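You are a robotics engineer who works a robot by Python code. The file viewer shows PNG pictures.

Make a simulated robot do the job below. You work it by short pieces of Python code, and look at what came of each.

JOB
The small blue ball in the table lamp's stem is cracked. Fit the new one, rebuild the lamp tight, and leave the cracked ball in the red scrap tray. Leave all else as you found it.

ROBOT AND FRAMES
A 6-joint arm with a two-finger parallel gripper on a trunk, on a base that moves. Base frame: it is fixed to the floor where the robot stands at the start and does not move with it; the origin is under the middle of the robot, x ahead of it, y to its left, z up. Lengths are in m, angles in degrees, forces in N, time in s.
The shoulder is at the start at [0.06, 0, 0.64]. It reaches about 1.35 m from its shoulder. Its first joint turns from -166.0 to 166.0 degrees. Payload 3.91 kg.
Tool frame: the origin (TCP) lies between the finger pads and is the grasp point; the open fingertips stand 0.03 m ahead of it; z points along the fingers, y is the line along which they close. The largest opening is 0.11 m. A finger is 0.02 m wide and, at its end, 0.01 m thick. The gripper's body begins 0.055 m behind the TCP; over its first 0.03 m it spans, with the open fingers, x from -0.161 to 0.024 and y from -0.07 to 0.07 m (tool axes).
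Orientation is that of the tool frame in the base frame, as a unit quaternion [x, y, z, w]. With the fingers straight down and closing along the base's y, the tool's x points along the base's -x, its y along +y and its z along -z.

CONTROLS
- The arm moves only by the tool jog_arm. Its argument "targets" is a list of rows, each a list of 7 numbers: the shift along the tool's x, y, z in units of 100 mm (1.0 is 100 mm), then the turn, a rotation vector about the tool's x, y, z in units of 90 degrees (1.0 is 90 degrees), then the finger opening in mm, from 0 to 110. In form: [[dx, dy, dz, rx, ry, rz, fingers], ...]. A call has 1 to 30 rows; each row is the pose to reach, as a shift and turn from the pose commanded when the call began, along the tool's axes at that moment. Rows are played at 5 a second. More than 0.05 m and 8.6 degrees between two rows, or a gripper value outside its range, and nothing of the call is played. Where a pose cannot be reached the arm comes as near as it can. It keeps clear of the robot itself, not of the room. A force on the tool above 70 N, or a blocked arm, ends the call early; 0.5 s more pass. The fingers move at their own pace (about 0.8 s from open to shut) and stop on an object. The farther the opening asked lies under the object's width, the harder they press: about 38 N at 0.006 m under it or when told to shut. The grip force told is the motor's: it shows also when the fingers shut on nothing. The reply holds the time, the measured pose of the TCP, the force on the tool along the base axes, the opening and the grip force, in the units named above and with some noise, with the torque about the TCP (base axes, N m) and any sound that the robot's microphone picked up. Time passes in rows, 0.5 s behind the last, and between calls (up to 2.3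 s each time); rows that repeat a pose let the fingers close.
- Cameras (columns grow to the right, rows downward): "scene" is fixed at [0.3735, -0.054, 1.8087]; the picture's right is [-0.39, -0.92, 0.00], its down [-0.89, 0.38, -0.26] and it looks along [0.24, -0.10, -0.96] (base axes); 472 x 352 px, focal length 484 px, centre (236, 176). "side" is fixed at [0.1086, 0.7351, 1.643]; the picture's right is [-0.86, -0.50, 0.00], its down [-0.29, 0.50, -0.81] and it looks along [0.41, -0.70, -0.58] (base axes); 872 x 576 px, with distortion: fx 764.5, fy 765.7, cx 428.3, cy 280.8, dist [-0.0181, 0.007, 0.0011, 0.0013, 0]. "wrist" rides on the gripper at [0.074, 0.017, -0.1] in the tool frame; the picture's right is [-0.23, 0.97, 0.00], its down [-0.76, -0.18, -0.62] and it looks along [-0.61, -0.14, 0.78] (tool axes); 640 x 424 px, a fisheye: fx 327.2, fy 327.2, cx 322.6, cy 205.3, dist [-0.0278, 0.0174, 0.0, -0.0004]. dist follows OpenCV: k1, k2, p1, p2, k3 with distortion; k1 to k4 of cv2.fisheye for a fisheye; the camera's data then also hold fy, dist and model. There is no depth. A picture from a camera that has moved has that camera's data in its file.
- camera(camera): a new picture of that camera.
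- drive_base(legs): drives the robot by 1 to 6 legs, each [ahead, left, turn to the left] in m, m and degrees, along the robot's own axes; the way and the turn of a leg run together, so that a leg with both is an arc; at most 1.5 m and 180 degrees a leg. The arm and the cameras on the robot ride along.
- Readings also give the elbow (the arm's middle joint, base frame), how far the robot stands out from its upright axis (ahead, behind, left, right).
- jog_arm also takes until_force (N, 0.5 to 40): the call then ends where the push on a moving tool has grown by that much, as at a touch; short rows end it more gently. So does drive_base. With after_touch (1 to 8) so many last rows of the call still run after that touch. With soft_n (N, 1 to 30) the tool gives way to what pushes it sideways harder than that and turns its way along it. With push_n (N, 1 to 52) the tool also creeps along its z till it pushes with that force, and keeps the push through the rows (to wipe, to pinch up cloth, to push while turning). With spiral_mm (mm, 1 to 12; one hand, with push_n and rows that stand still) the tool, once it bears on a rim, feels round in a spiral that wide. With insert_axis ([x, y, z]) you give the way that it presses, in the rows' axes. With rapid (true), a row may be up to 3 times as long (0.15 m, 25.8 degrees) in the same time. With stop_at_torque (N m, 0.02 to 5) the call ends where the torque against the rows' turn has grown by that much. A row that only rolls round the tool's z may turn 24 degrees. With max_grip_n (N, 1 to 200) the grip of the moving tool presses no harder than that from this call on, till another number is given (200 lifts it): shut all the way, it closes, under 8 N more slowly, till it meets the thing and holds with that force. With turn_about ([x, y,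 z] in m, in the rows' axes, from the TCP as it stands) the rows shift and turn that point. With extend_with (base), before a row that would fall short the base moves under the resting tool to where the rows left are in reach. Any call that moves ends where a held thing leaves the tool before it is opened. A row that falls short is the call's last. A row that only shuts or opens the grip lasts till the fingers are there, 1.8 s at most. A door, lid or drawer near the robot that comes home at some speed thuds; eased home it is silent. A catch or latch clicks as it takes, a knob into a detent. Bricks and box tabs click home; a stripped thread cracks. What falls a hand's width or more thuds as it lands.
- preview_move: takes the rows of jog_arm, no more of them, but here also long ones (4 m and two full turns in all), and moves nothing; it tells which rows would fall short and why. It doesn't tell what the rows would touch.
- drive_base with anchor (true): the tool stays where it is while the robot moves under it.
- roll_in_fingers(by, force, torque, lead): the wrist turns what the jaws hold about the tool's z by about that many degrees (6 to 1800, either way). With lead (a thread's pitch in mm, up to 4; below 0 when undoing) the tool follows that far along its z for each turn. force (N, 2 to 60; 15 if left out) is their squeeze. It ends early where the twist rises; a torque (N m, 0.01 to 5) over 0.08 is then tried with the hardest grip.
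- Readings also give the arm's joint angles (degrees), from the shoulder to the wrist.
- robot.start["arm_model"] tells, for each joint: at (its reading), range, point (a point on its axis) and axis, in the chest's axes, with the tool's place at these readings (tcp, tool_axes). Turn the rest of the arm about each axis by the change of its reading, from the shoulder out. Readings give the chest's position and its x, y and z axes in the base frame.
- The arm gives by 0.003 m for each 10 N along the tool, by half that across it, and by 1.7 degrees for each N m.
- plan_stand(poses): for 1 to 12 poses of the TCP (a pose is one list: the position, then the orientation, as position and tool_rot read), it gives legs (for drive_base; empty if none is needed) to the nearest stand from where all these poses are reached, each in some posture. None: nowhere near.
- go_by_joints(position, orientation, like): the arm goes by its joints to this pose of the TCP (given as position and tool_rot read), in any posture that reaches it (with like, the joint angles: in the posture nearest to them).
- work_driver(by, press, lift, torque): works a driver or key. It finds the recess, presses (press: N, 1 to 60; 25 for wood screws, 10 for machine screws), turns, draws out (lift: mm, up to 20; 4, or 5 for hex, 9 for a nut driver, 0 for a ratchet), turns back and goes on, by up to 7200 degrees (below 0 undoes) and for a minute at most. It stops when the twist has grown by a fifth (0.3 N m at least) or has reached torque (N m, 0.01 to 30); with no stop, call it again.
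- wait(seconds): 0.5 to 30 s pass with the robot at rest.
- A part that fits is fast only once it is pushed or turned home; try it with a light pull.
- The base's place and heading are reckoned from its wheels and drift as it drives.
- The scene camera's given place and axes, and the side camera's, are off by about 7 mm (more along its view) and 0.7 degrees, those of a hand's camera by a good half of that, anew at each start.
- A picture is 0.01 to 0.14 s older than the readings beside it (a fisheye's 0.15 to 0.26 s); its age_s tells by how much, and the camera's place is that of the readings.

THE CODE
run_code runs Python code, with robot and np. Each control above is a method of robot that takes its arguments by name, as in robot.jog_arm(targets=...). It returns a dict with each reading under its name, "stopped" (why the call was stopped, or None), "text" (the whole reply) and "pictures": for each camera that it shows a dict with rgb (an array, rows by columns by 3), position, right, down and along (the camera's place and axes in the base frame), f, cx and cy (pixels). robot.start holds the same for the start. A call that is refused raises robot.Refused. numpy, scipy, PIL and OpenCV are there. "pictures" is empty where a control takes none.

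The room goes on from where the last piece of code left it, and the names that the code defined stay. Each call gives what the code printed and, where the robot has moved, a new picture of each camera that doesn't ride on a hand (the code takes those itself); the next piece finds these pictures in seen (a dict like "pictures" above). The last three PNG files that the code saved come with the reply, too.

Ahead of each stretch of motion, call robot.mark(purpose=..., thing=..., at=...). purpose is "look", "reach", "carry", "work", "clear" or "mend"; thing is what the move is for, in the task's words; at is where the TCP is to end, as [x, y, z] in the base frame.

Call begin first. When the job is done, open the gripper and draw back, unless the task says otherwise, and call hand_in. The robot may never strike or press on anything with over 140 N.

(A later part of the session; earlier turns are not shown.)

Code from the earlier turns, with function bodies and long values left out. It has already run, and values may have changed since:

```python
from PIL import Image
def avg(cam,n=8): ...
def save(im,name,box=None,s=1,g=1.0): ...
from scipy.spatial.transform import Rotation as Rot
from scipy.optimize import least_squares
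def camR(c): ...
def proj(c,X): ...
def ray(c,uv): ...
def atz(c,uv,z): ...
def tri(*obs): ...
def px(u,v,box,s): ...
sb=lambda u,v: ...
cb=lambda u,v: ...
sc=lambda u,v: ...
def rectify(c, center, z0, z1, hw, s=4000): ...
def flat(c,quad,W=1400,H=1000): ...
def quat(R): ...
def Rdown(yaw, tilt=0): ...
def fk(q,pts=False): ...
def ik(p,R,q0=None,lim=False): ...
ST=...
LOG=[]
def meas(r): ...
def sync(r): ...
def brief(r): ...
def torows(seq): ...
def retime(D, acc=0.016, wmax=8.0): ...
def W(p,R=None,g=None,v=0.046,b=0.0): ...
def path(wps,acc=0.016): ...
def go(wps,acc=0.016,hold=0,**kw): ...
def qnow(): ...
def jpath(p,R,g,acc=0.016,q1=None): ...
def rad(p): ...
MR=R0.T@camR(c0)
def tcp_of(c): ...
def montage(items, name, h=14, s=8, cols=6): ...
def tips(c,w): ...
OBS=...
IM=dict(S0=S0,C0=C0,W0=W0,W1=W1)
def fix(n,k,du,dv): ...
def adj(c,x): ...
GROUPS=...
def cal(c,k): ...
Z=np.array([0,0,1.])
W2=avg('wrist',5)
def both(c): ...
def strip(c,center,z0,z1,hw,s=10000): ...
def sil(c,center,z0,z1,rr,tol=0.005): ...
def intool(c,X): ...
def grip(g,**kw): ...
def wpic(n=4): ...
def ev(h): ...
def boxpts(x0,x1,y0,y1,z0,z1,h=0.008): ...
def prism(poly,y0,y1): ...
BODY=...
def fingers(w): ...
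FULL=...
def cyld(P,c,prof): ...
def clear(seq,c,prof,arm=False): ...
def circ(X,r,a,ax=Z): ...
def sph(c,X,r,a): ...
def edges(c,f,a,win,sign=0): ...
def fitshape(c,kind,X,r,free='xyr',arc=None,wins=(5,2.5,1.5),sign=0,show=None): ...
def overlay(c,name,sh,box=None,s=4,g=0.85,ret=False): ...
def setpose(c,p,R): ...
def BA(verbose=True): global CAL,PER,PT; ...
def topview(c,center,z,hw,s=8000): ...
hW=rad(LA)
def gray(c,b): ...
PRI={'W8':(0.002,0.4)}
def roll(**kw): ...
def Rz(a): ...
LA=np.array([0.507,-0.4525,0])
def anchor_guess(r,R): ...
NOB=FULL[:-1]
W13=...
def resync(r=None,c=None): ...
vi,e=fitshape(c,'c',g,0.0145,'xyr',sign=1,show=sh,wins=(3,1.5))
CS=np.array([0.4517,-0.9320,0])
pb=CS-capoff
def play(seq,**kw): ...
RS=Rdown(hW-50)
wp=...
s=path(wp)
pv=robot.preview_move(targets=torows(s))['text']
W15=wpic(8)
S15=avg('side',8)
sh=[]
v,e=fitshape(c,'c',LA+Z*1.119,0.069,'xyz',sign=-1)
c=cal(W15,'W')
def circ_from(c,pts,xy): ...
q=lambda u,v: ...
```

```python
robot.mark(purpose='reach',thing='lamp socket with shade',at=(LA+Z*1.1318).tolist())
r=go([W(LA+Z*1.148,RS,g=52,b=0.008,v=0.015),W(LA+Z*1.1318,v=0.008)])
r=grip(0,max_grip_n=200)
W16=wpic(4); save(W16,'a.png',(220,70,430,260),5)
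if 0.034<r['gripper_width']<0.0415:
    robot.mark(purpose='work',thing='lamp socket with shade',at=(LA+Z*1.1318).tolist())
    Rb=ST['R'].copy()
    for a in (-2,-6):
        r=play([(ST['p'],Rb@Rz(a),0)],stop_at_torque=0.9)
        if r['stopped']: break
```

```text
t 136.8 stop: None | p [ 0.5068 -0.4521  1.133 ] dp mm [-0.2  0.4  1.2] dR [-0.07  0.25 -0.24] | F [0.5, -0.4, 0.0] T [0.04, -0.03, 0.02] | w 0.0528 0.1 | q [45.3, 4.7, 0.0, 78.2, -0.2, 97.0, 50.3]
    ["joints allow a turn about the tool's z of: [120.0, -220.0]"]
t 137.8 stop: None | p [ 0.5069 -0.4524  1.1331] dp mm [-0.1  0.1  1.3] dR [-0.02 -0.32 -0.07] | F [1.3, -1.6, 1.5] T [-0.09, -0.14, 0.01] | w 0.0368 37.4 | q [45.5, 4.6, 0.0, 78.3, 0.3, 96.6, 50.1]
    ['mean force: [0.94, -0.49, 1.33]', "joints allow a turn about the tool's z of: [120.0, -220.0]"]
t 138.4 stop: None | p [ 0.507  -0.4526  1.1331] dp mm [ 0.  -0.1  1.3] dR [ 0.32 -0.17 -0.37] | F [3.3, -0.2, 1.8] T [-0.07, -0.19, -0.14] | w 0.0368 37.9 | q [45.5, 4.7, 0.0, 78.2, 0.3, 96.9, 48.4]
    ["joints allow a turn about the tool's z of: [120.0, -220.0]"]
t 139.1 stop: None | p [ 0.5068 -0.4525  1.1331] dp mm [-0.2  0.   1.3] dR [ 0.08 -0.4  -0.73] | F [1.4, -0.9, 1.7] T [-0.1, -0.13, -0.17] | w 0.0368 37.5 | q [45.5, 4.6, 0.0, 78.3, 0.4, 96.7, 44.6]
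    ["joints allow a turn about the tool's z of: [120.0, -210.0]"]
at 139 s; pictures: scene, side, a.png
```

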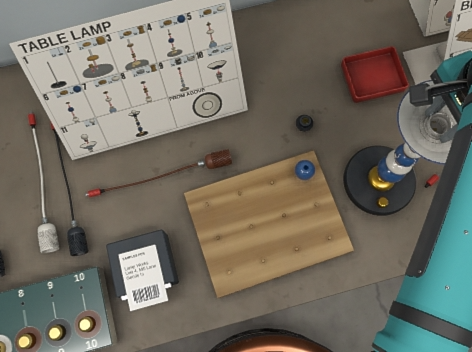

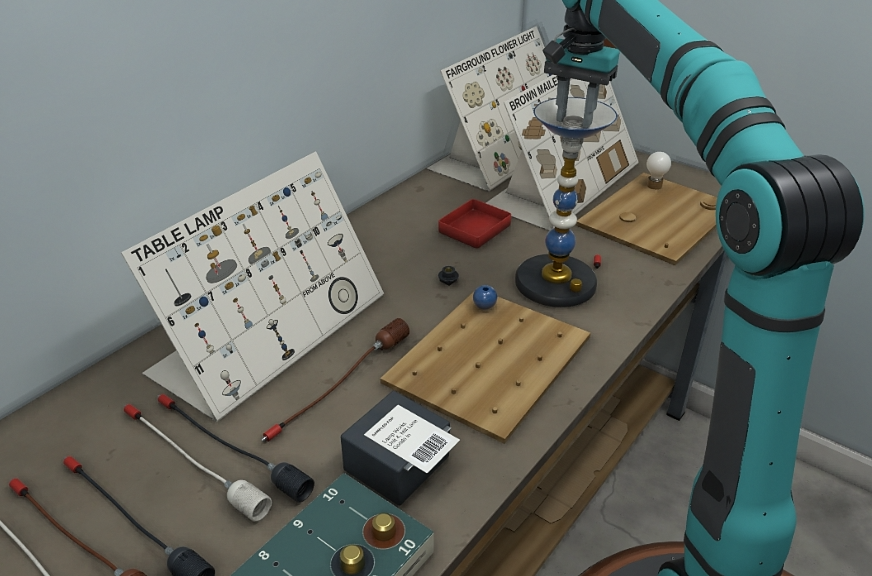

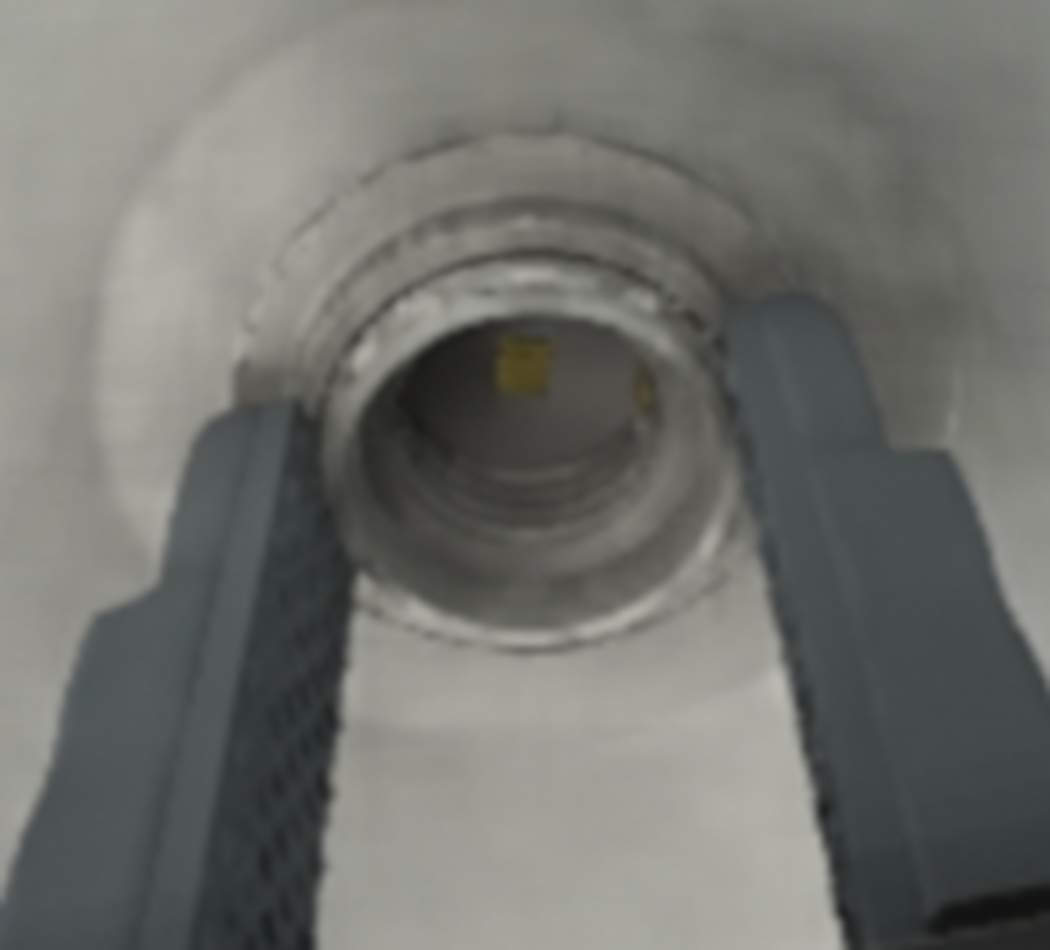

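```python
r=play([(ST['p'],Rb@Rz(a),0) for a in (-12,-18,-24)]+[(ST['p'],Rb@Rz(-24),0)],stop_at_torque=0.7)
W17=wpic(4); save(W17,'a.png',(220,70,430,260),5)
```

```text
t 140.2 stop: None | p [ 0.5067 -0.4526  1.1332] dp mm [-0.3 -0.1  1.4] dR [ 0.41 -0.01 -0.16] | F [-0.8, 4.1, 1.1] T [0.0, -0.03, -0.06] | w 0.0368 37.9 | q [45.5, 4.8, 0.0, 78.1, 0.4, 97.1, 26.1]
    ["joints allow a turn about the tool's z of: [140.0, -190.0]"]
at 140 s; pictures: scene, side, a.png
```

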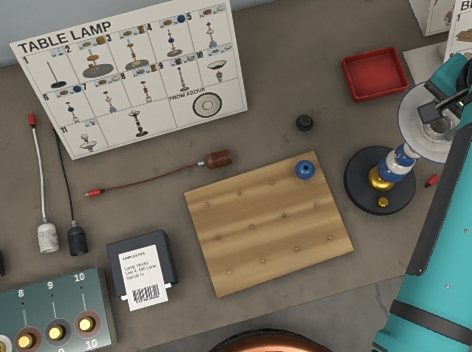

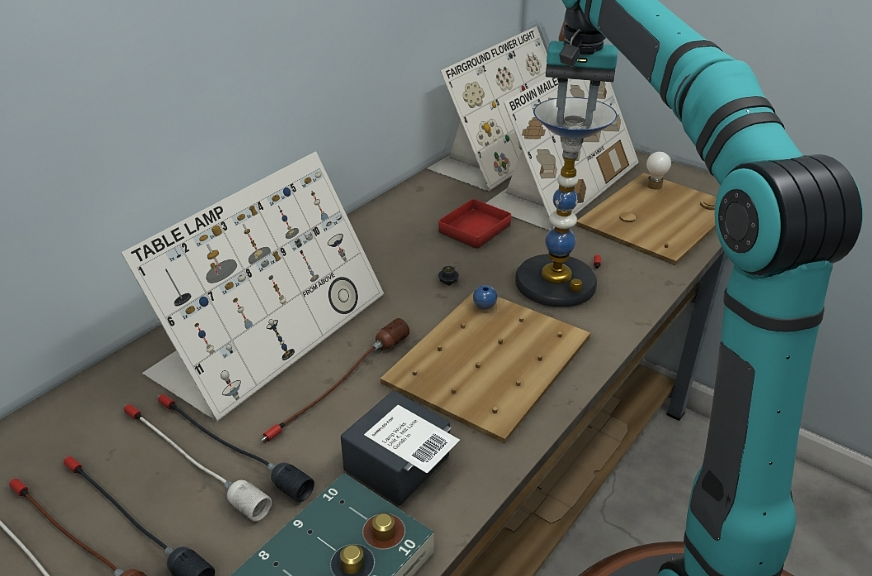

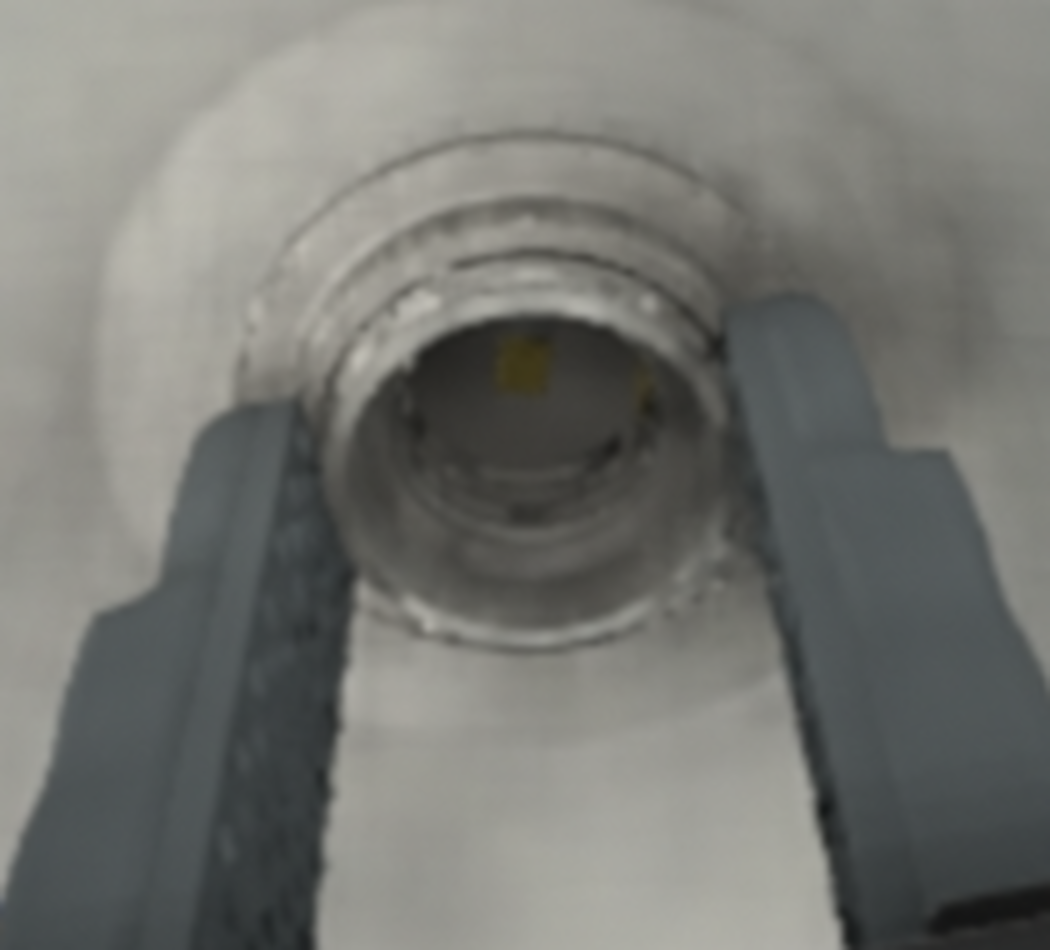

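```python
r=roll(by=-1440,force=22,torque=0.3,lead=-1.0)
def after_roll(name='a.png'):
    global Wx,Sx
    Wx=avg('wrist',5); Wx['rep']=tcp_of(Wx); Sx=avg('side',6); resync(r,Wx); ST['g']=r['gripper_width']*1000; setpose(Wx,ST['p'],ST['R'])
after_roll()
v,e=fitshape(cal(Wx,'W'),'c',LA+Z*(ST['p'][2]-0.013),0.069,'xyz',sign=-1); print('rim',v,e,intool(Wx,v[:3]))
for w in (W17,): 
    v,e=fitshape(cal(w,'W'),'c',LA+Z*1.119,0.069,'xyz',sign=-1); print('rim before',v,e,intool(w,v[:3]))
save(Wx,'a.png',(220,70,430,260),5)
Image.fromarray(np.hstack([rectify(cal(x,'S'),LA[:2],1.0,1.14,0.05,6000) for x in (S15,Sx)])).save('b.png')
```

```text
t 203.8 stop: None | p [ 0.5066 -0.4526  1.1382] dp mm [-0.4 -0.1  6.4] dR [  0.04  -0.24 170.12] | F [0.1, -0.1, 0.0] T [-0.01, 0.01, 0.0] | w 0.0569 0.0 | q [45.5, 4.8, 0.0, 77.6, 0.3, 97.6, -144.2]
    ['mean force: [-0.03, -0.09, -0.04]', 'fingers rolled: -890.0', 'strokes: 6']
resync [ 0.5062 -0.4525  1.1383] diff [ 0.8 -0.3 -0.2] lean [0.02 0.27] head 98.7
rim [ 0.5064 -0.4533  1.1234  0.069 ] 0.11 [ 0.001  -0.0001  0.0149]
rim before [ 0.5075 -0.4536  1.1195  0.069 ] 0.32 [-0.0012  0.0001  0.0123]
at 204 s; pictures: scene, side, a.png, b.png
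```

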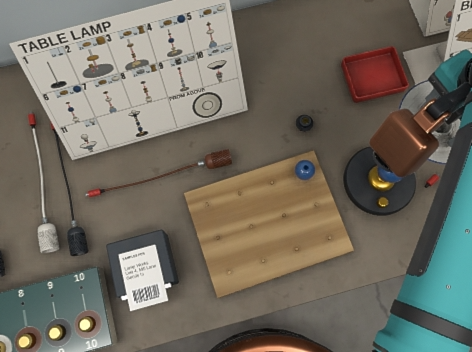

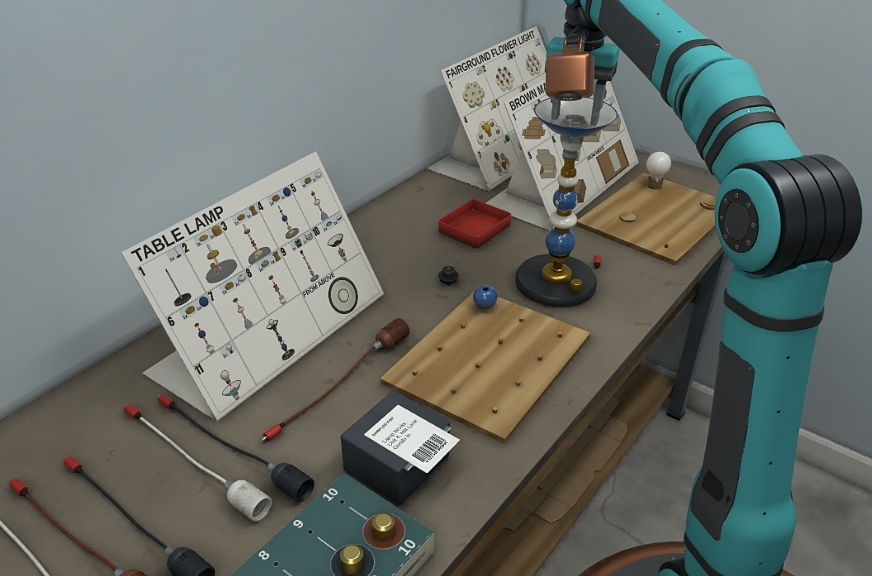

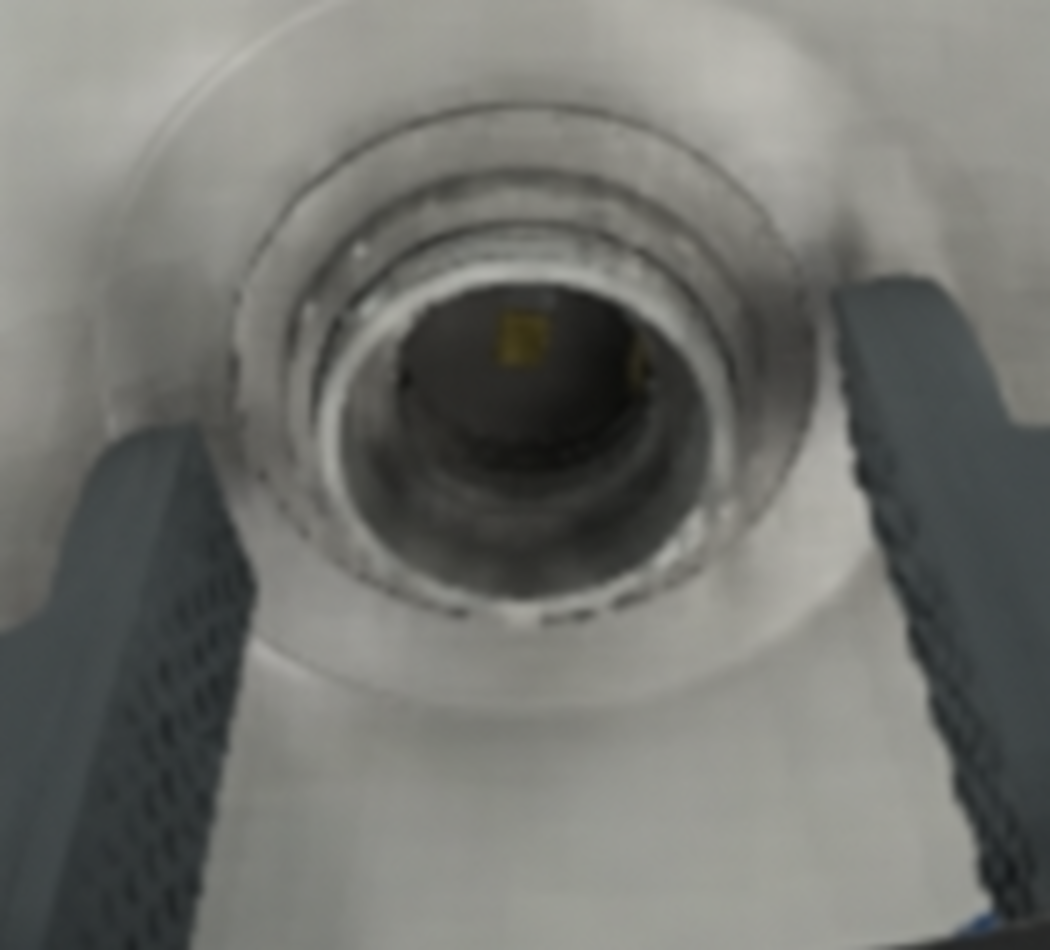

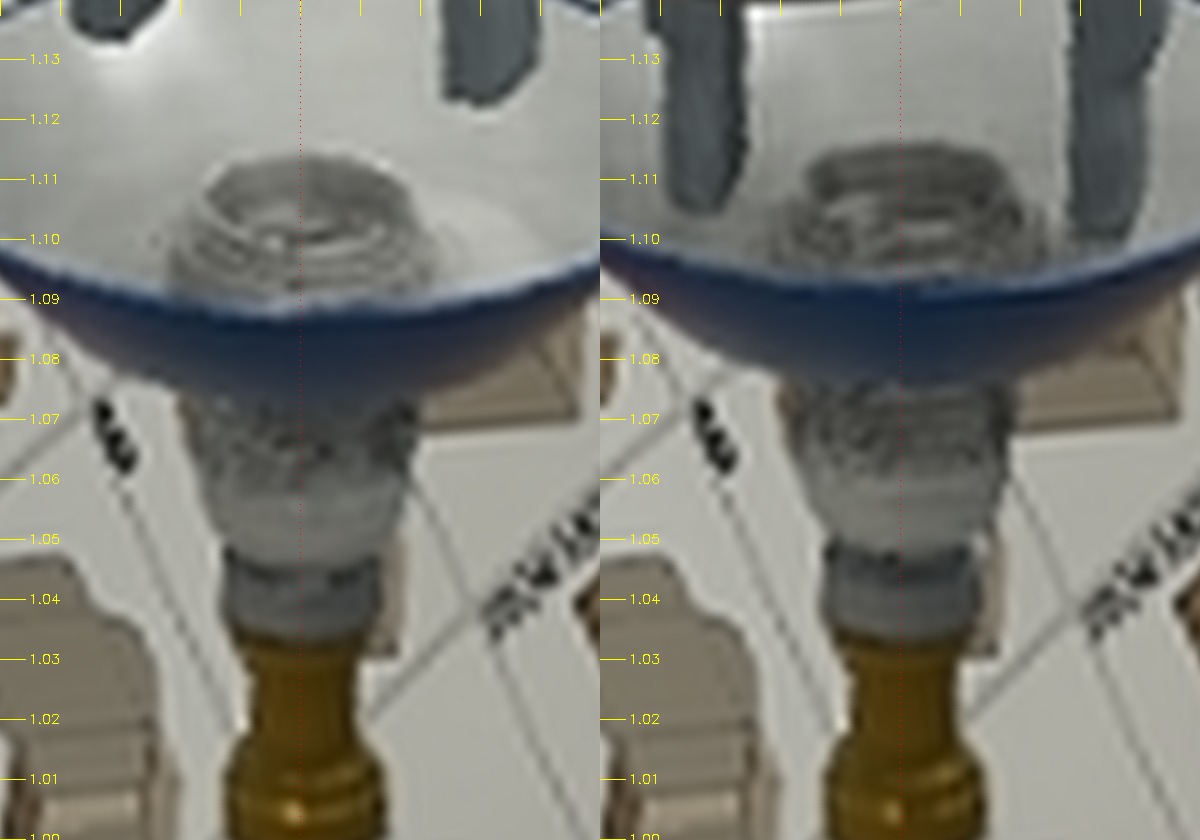

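```python
def head(R): return np.degrees(np.arctan2(-R[1,0],-R[0,0]))
def j6now(): return ST['last']['joint angles'][6]
def spin(p,R,deg,g,step=23):
    n=int(np.ceil(abs(deg)/step)); u=np.r_[0.5,np.ones(n-1),0.5].cumsum(); u/=u[-1]
    return [(p.copy(),R@Rz(deg*x),g) for x in u]
def torows(seq):
    out=[]; prev=np.zeros(3)
    for p,R,g in seq:
        rv=np.degrees(Rot.from_matrix(ST['R'].T@R).as_rotvec()); n=np.linalg.norm(rv)
        if n>1e-6: rv=min([rv*(n+k*360)/n for k in(-1,0,1)],key=lambda x:np.linalg.norm(x-prev))
        prev=rv; out.append([*(ST['R'].T@(p-ST['p'])/0.1),*(rv/90),float(g)])
    return out
v,e=fitshape(cal(Wx,'W'),'c',LA+Z*1.123,0.069,'xyz',sign=-1)
pn=v[:3]+Z*0.0122; Rn=Rdown(head(ST['R']))
s=[(pn,Rn,52)]+spin(pn,Rn,240,52)
print(np.array(torows(s))[[0,1,-1]]); print(robot.preview_move(targets=torows(s))['text'])
r=play(s)
r=roll(by=-1440,force=22,torque=0.3,lead=-0.2)
after_roll()
v,e=fitshape(cal(Wx,'W'),'c',LA+Z*(ST['p'][2]-0.013),0.069,'xyz',sign=-1); print('rim',v,e,intool(Wx,v[:3]))
save(Wx,'a.png',(220,70,430,260),5)
Image.fromarray(np.hstack([rectify(cal(x,'S'),LA[:2],1.0,1.14,0.05,6000) for x in (S15,Sx)])).save('b.png')
```

```text
[[ 0.009  -0.0011  0.0268 -0.0007  0.0029 -0.     52.    ]
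 [ 0.009  -0.0011  0.0268 -0.0004  0.003   0.1212 52.    ]
 [ 0.009  -0.0011  0.0268  0.0069 -0.002   2.6667 52.    ]]
every row is in reach
t 207.0 stop: None | p [ 0.5071 -0.4529  1.1353] dp mm [ 0.7  0.4 -0.3] dR [-0.18 -0.18 -0.28] | F [1.3, -0.2, -0.3] T [-0.02, -0.01, 0.0] | w 0.0518 0.1 | q [45.5, 4.7, 0.0, 78.0, 0.0, 96.9, 96.2]
    ["joints allow a turn about the tool's z of: [70.0, -260.0]"]
t 255.5 stop: it has come off its thread and is still held | p [ 0.5069 -0.4522  1.143 ] dp mm [0.5 1.1 7.4] dR [  -0.13   -0.05 -120.28] | F [-1.0, -0.2, -1.1] T [0.04, 0.02, -0.01] | w 0.0366 22.3 | q [45.4, 4.9, 0.0, 76.9, -0.1, 98.0, -143.8]
    ['fingers rolled: -780.0', 'strokes: 5', 'stopped: it has come off its thread and is still held']
resync [ 0.5066 -0.452   1.1435] diff [ 0.6 -0.4 -1. ] lean [-0.03 -0.04] head 98.5
rim [ 0.5065 -0.4525  1.1294  0.069 ] 0.19 [0.0004 0.0002 0.0141]
at 256 s; pictures: scene, side, a.png, b.png
```

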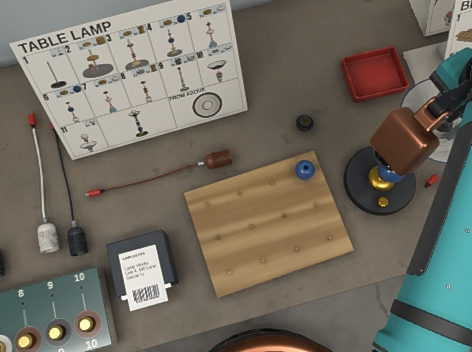

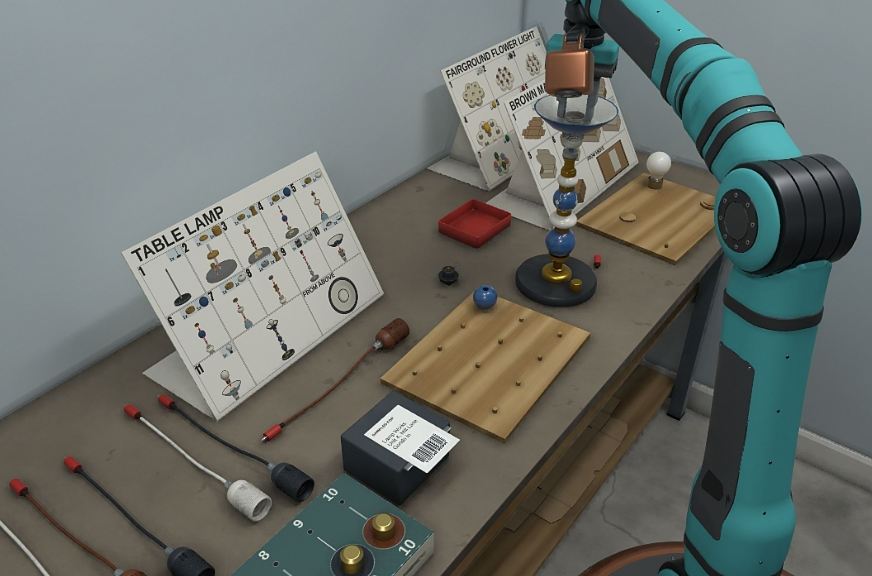

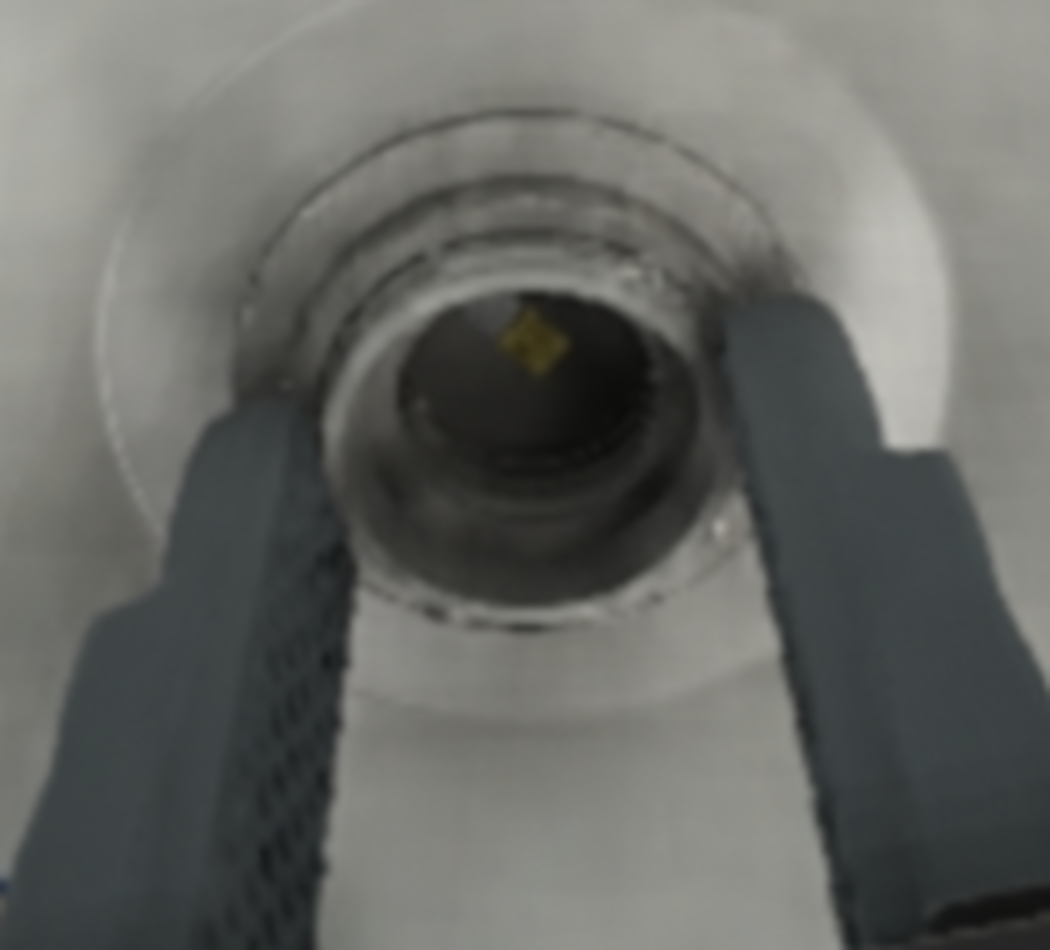

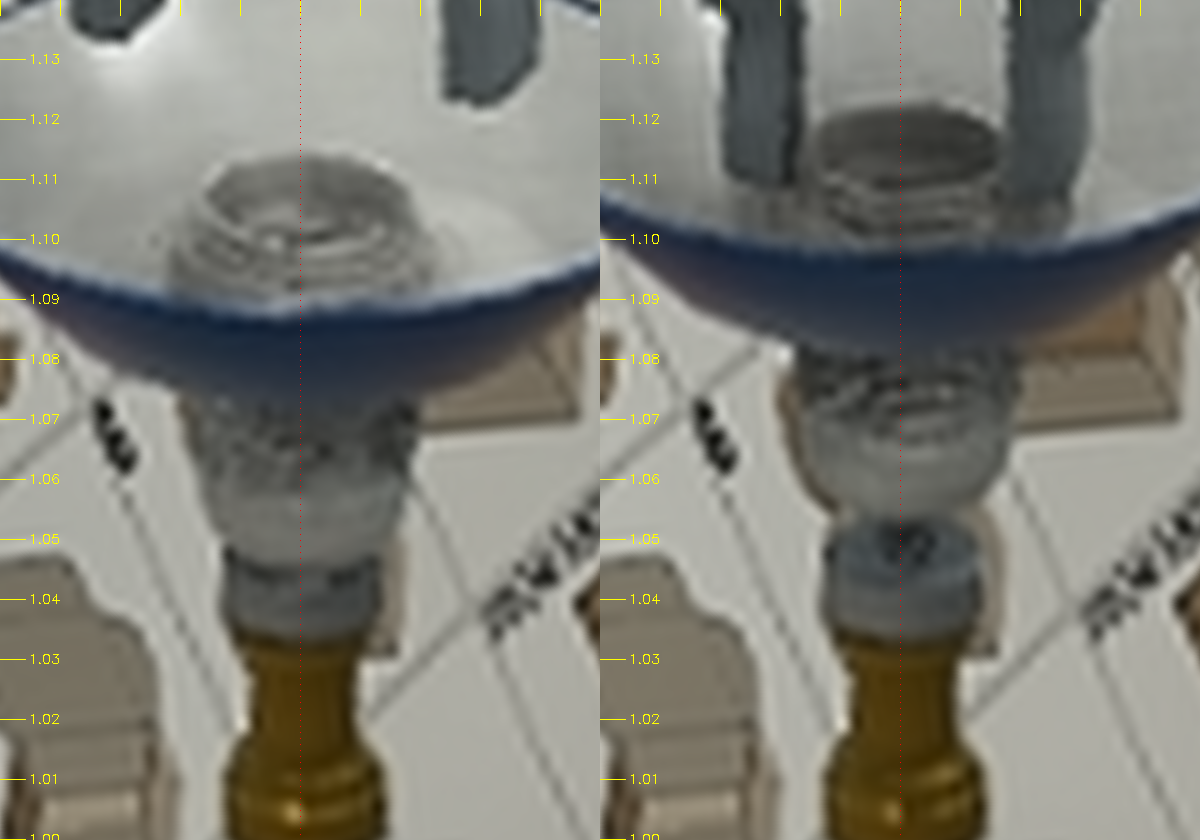

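```python
HEAD_T=intool(Wx,v[:3]); WH0=Wx
c=cal(W13,'W'); IM['W13']=W13; PRI['W13']=(0.0012,0.2)
OBS['b2_br']=dict(S0=px(551,123,(565,155),7),W1=(154,213.5),W13=(208.7,50.7))
OBS['speg']['W13']=(546,164.5); OBS['b2_fl']['W13']=(575,168.3); OBS['cupst']['W13']=proj(c,vi[:3]); OBS['cupst']['S0']=px(319,828,(610,60),7)
montage([(IM[k],np.array(OBS[n][k]),n+' '+k) for n in ('speg','b2_fl','b2_br') for k in OBS[n]],'a.png',h=10,s=10,cols=6)
ST['g']=0
NUTP=[x for x in FULL if x[1]<=1.051]+[(1.05,1.054,0.006)]
sp=PT['speg'].copy(); RH=Rdown(5)
wp=[W([*ST['p'][:2],1.17],Rdown(92),v=0.015,b=0.012),W([0.40,-0.62,1.15],Rdown(30),v=0.04,b=0.08),W([sp[0],sp[1],0.96],RH,v=0.04,b=0.04),W([sp[0],sp[1],0.875],v=0.025)]
s=path(wp,acc=0.008); print(len(s)); print(clear([(a,b,38) for a,b,_ in s],LA,NUTP,True))
HP=np.vstack([circ([0,0,-0.014],0.071,np.linspace(0,6.28,40)),circ([0,0,-0.042],0.045,np.linspace(0,6.28,30)),circ([0,0,-0.086],0.014,np.linspace(0,6.28,12))])
print([round(cyld(a+HP,LA,NUTP)*1000) for a,b,_ in s]); print(robot.preview_move(targets=torows(s))['text'])
```

```text
28
[[147 156 164 168 170 169 168 167 167 167 161 158 155 151 147 141 135 128 124 128 137 147 154 158 156 155 153 152]
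 [ 64  72  80  84  85  85  84  85  89  98 111 124 134 143 152 162 171 180 189 199 205 209 210 203 191 182 177 176]
 [429 438 446 450 452 451 450 449 447 445 442 440 437 431 423 411 392 366 336 304 279 258 237 216 193 174 162 158]
 [235 243 250 254 255 254 253 252 252 252 253 254 255 254 253 249 243 233 220 209 202 197 191 184 177 171 168 167]]
[10, 16, 24, 28, 29, 28, 28, 31, 40, 57, 77, 90, 100, 110, 115, 122, 129, 137, 148, 160, 167, 171, 173, 175, 166, 153, 147, 144]
every row is in reach
at 256 s; pictures: scene, side, a.png
```

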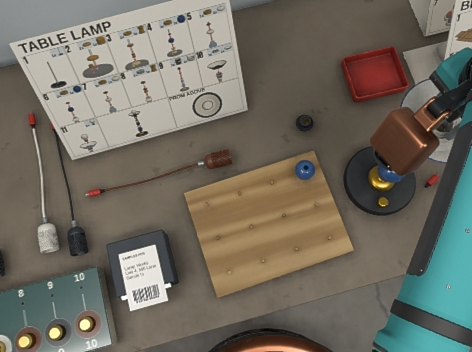

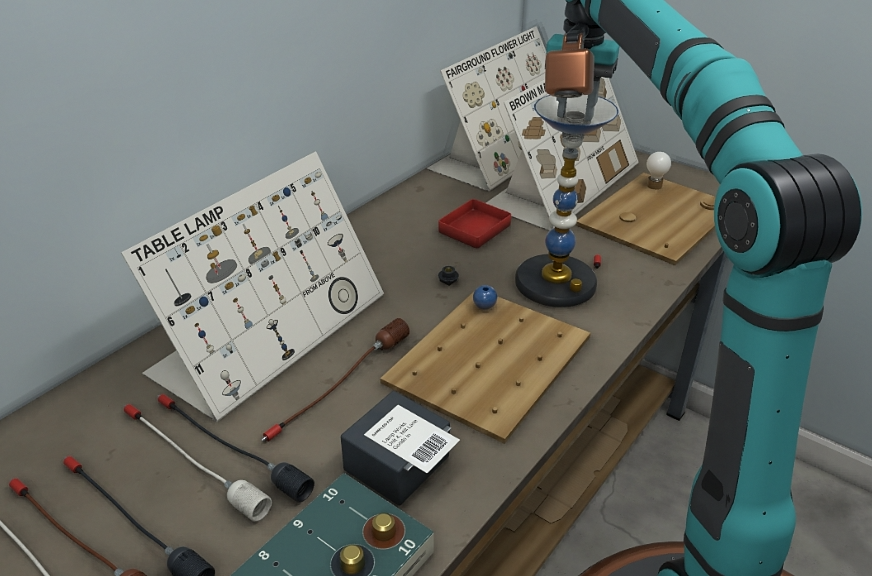

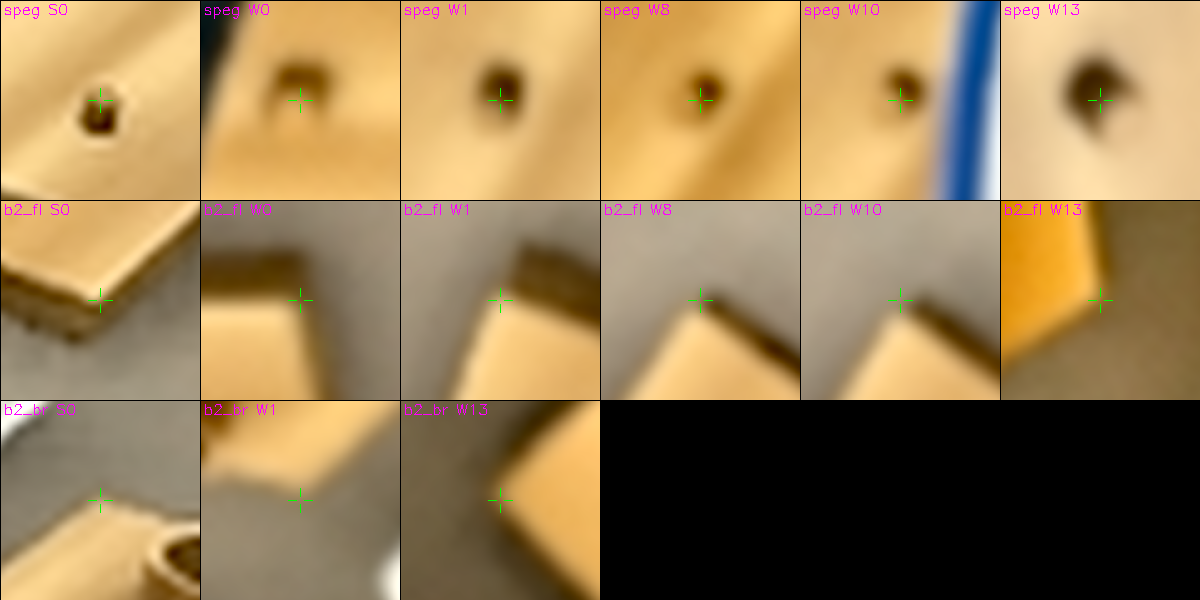

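```python
for k,d in dict(W13=(2,1.5),W1=(0,2.0),W0=(0,1.2),W8=(-.5,.6),W10=(-.4,.8),S0=(0,-.6)).items(): fix('speg',k,*d)
fix('b2_br','W1',.5,-.8); fix('b2_br','W13',-.3,-.3); fix('b2_br','S0',0,-.3); fix('b2_fl','W13',.2,.2); GROUPS['boards'].append('b2_br')
CALold={k:v.copy() for k,v in CAL.items()}
BA(False); print({n:PT[n] for n in('speg','b2_fl','cupst','rim','disc','step','b2_br')})
sp=PT['speg'].copy()
wp=[W([*ST['p'][:2],1.17],Rdown(92),v=0.015,b=0.012),W([0.40,-0.62,1.15],Rdown(30),v=0.04,b=0.08),W([sp[0],sp[1],0.96],RH,v=0.04,b=0.04),W([sp[0],sp[1],0.875],v=0.025)]
s=path(wp,acc=0.008)
robot.mark(purpose='carry',thing='lamp socket with shade',at=[float(sp[0]),float(sp[1]),0.857])
r=play(s+[s[-1]]*(30-len(s)),max_grip_n=22)
W18=wpic(6); S18=avg('side',10); C18=avg('scene',6); print(W18['rep'][0]-ST['p'])
save(W18,'a.png',None,2); save(S18,'b.png',(615,150,735,275),8)
```

```text
S0 rms 0.17 []
C0 rms 0.16 []
W0 rms 0.3 []
W1 rms 0.32 []
W8 rms 0.27 []
W10 rms 0.3 []
W13 rms 0.21 []
S [ 0.8054  2.5631 -2.2435] [0.0701 0.155  0.214 ]
C [-0.7102  0.5864 -8.3068] [ 0.1693 -0.2983  0.0722]
W [-1.4062 -0.8406  0.3113] [-0.2912  0.3745 -0.0777]
W0 [-0.   0.4 -0.3] [-0.06 -0.08  0.16]
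W1 [ 0.3 -0.7  0.1] [ 0.04  0.08 -0.06]
W8 [-1.9 -2.3 -1.7] [-0.31  0.13 -0.13]
W10 [-0.3  0.6  0.2] [-0.01  0.05 -0.12]
W13 [ 0.6 -0.1  0.5] [-0.02 -0.04  0.28]
[-0.0004  0.001  -0.0003]
{'speg': array([ 0.3525, -0.6791,  0.7783]), 'b2_fl': array([ 0.3197, -0.6362,  0.7717]), 'cupst': array([ 0.4512, -0.9307,  0.7908]), 'rim': array([ 0.5069, -0.453 ,  1.1193]), 'disc': array([ 0.4582, -0.7533,  0.7752]), 'step': array([ 0.3132, -0.9072,  0.777 ]), 'b2_br': array([ 0.4948, -0.9863,  0.7715])}
t 261.7 stop: None | p [ 0.352  -0.6791  0.8753] dp mm [-0.5  0.   0.3] dR [-0.24  0.22  0.04] | F [0.0, 0.1, -1.2] T [0.04, 0.02, -0.01] | w 0.0366 22.7 | q [66.7, 15.0, 0.0, 92.2, -0.2, 72.5, -71.6]
    ['mean force: [0.66, -0.14, -1.17]', "joints allow a turn about the tool's z of: [240.0, -100.0]"]
[0.0014 0.0001 0.0002]
at 262 s; pictures: scene, side, a.png, b.png
```

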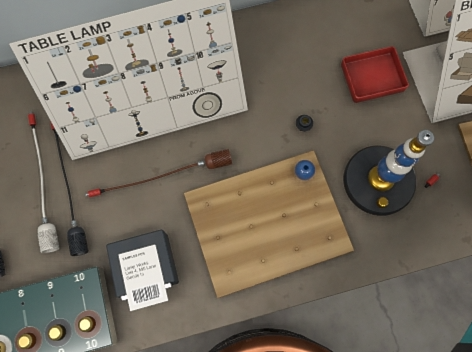

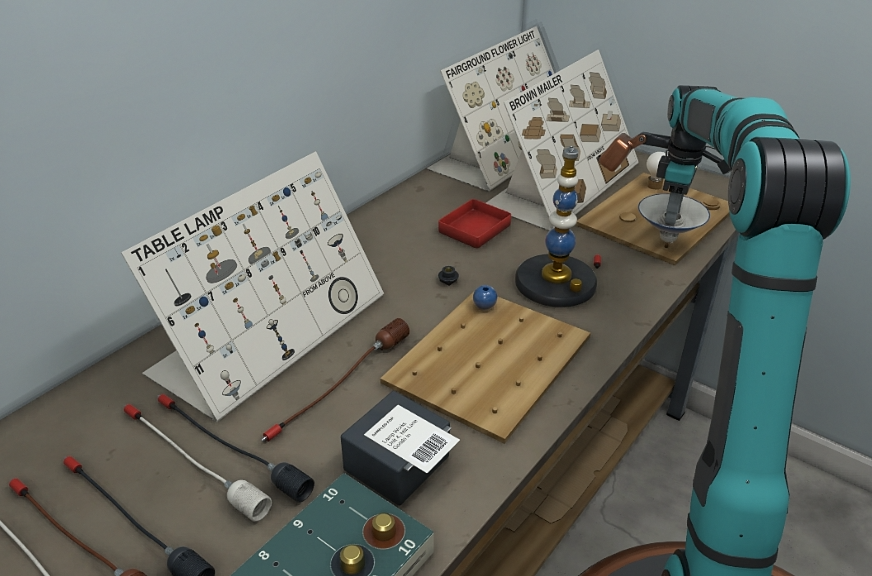

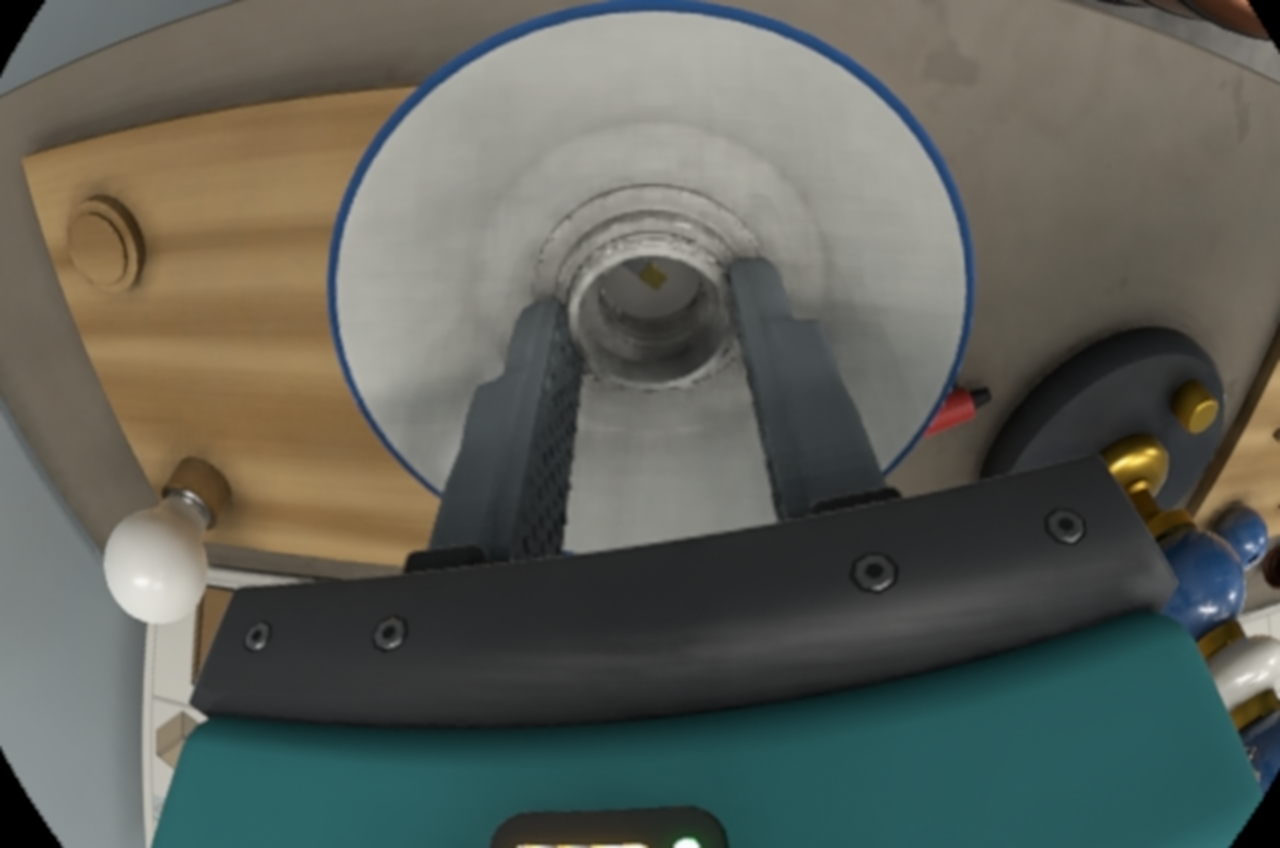

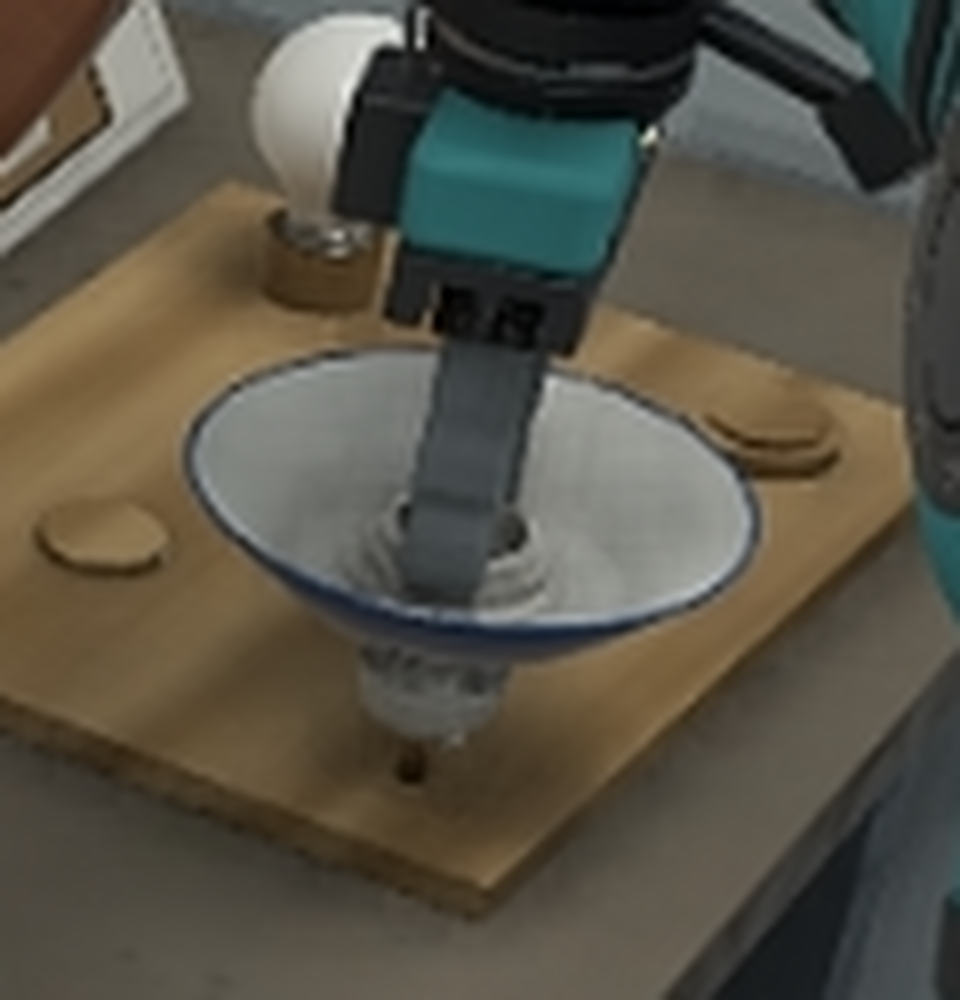

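```python
def fitcirc3(c,X,r,ax,arc=None,sign=-1,wins=(3,1.5,1.2),prior=None):
    a=np.radians(np.concatenate([np.arange(p,q,3) for p,q in (arc or [(0,360)])])); v=np.r_[X,ax[:2]/ax[2]]
    F=lambda v,a: circ(v[:3],r,a,np.r_[v[3:5],1]/np.linalg.norm(np.r_[v[3:5],1]))
    for w in wins:
        E,nn,g=edges(c,lambda a:F(v,a),a,w,sign)
        s=least_squares(lambda x:((proj(c,F(x,a))-E)*nn).sum(1),v,loss='cauchy',f_scale=0.3,x_scale=[.001]*3+[.01]*2); v=s.x
    return v[:3],np.degrees(v[3:5]),round(float(np.median(np.abs(s.fun))),2)
c=cal(W18,'W')
X,tl,e=fitcirc3(c,ST['p']-Z*0.014,0.069,Z); print('rim',X,tl,e,intool(W18,X))
print(fitcirc3(cal(W15,'W'),LA+Z*1.119,0.069,Z))
v,e=fitshape(c,'c',ST['p']-Z*0.014,0.069,'xyz',sign=-1); print(v,e,intool(W18,v[:3]))
cS=cal(S18,'S'); vs,e=fitshape(cS,'c',v[:3],0.069,'xzr',sign=-1,wins=(2,1.2)); print('rim S',vs,e)
items=[(c,proj(c,PT[n]),n) for n in ['b2_fr','step','ball','plug','b1_br']]
montage(items,'a.png',h=20,s=6,cols=5)
Image.fromarray(rectify(cS,sp[:2],0.76,0.88,0.05,8000)).save('b.png')
```

```text
rim [ 0.3522 -0.6789  0.8608] [0.3557 0.1169] 0.1 [0.0003 0.0002 0.0142]
(array([ 0.5069, -0.4526,  1.1189]), array([-0.2057,  0.1527]), 0.1)
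[ 0.3522 -0.679   0.8608  0.069 ] 0.12 [0.0003 0.0002 0.0142]
rim S [ 0.3518 -0.679   0.8584  0.0683] 0.14
at 262 s; pictures: a.png, b.png
```

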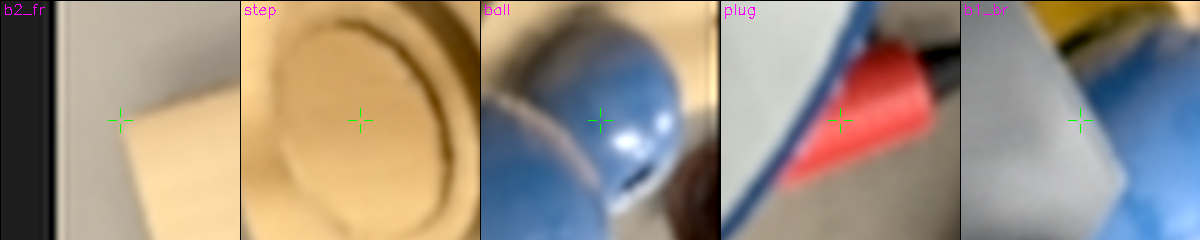

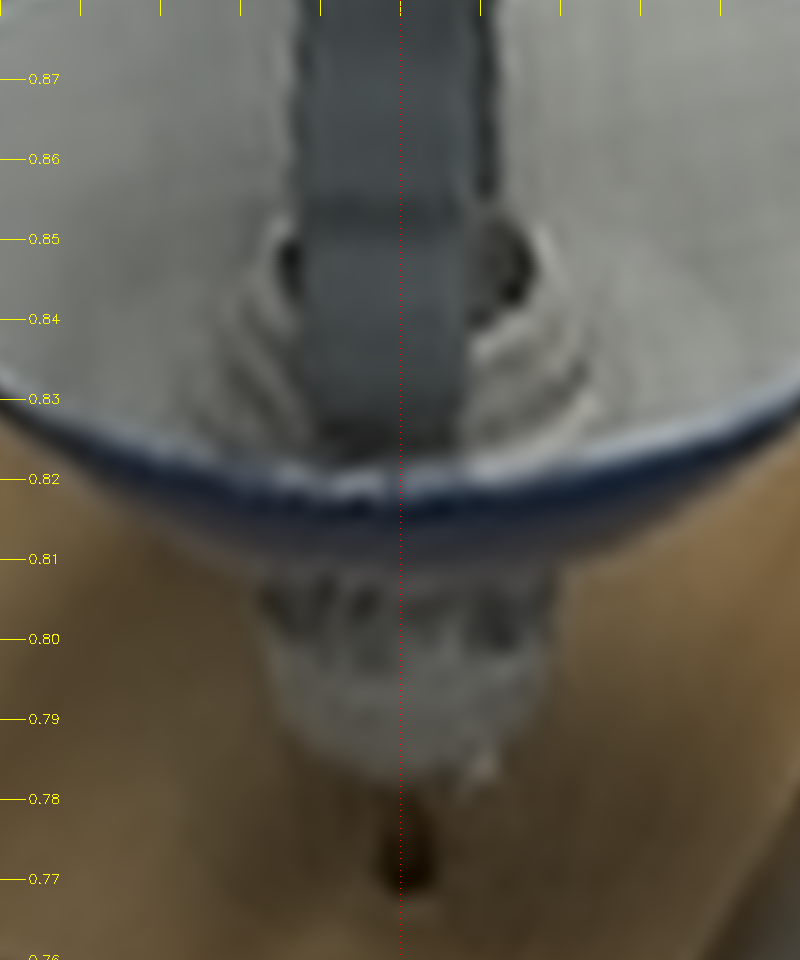

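```python
r=go([W([sp[0]+0.0004,sp[1],0.852],v=0.003)],until_force=2.0)
S19=avg('side',8); W19=wpic(4)
Image.fromarray(rectify(cal(S19,'S'),sp[:2],0.76,0.88,0.05,8000)).save('b.png')
X,tl,e=fitcirc3(cal(W19,'W'),ST['p']-Z*0.014,0.069,Z); print('rim',X,tl,e,intool(W19,X))
print(fitshape(cal(S19,'S'),'c',X,0.069,'xzr',sign=-1,wins=(2,1.2)))
```

```text
t 264.2 stop: stopped in row 9: the force on the tool changed by as much as was asked; the commanded pose now lies on the row's line, as far along as the tool got | p [ 0.3542 -0.6792  0.8556] dp mm [ 1.3 -0.1  3.6] dR [-0.24  0.22  0.04] | F [0.3, -0.4, -1.4] T [0.0, 0.0, 0.0] | w 0.0366 23.2 | q [66.7, 15.5, 0.0, 93.5, -0.2, 70.8, -71.6]
    ["joints allow a turn about the tool's z of: [240.0, -100.0]", "stopped in row 9: the force on the tool changed by as much as was asked; the commanded pose now lies on the row's line, as far along as the tool got"]
rim [ 0.3525 -0.6789  0.8414] [0.0635 0.1099] 0.09 [0.0003 0.0002 0.0142]
(array([ 0.3523, -0.6789,  0.8402,  0.0684]), 0.11)
at 264 s; pictures: scene, side, b.png
```

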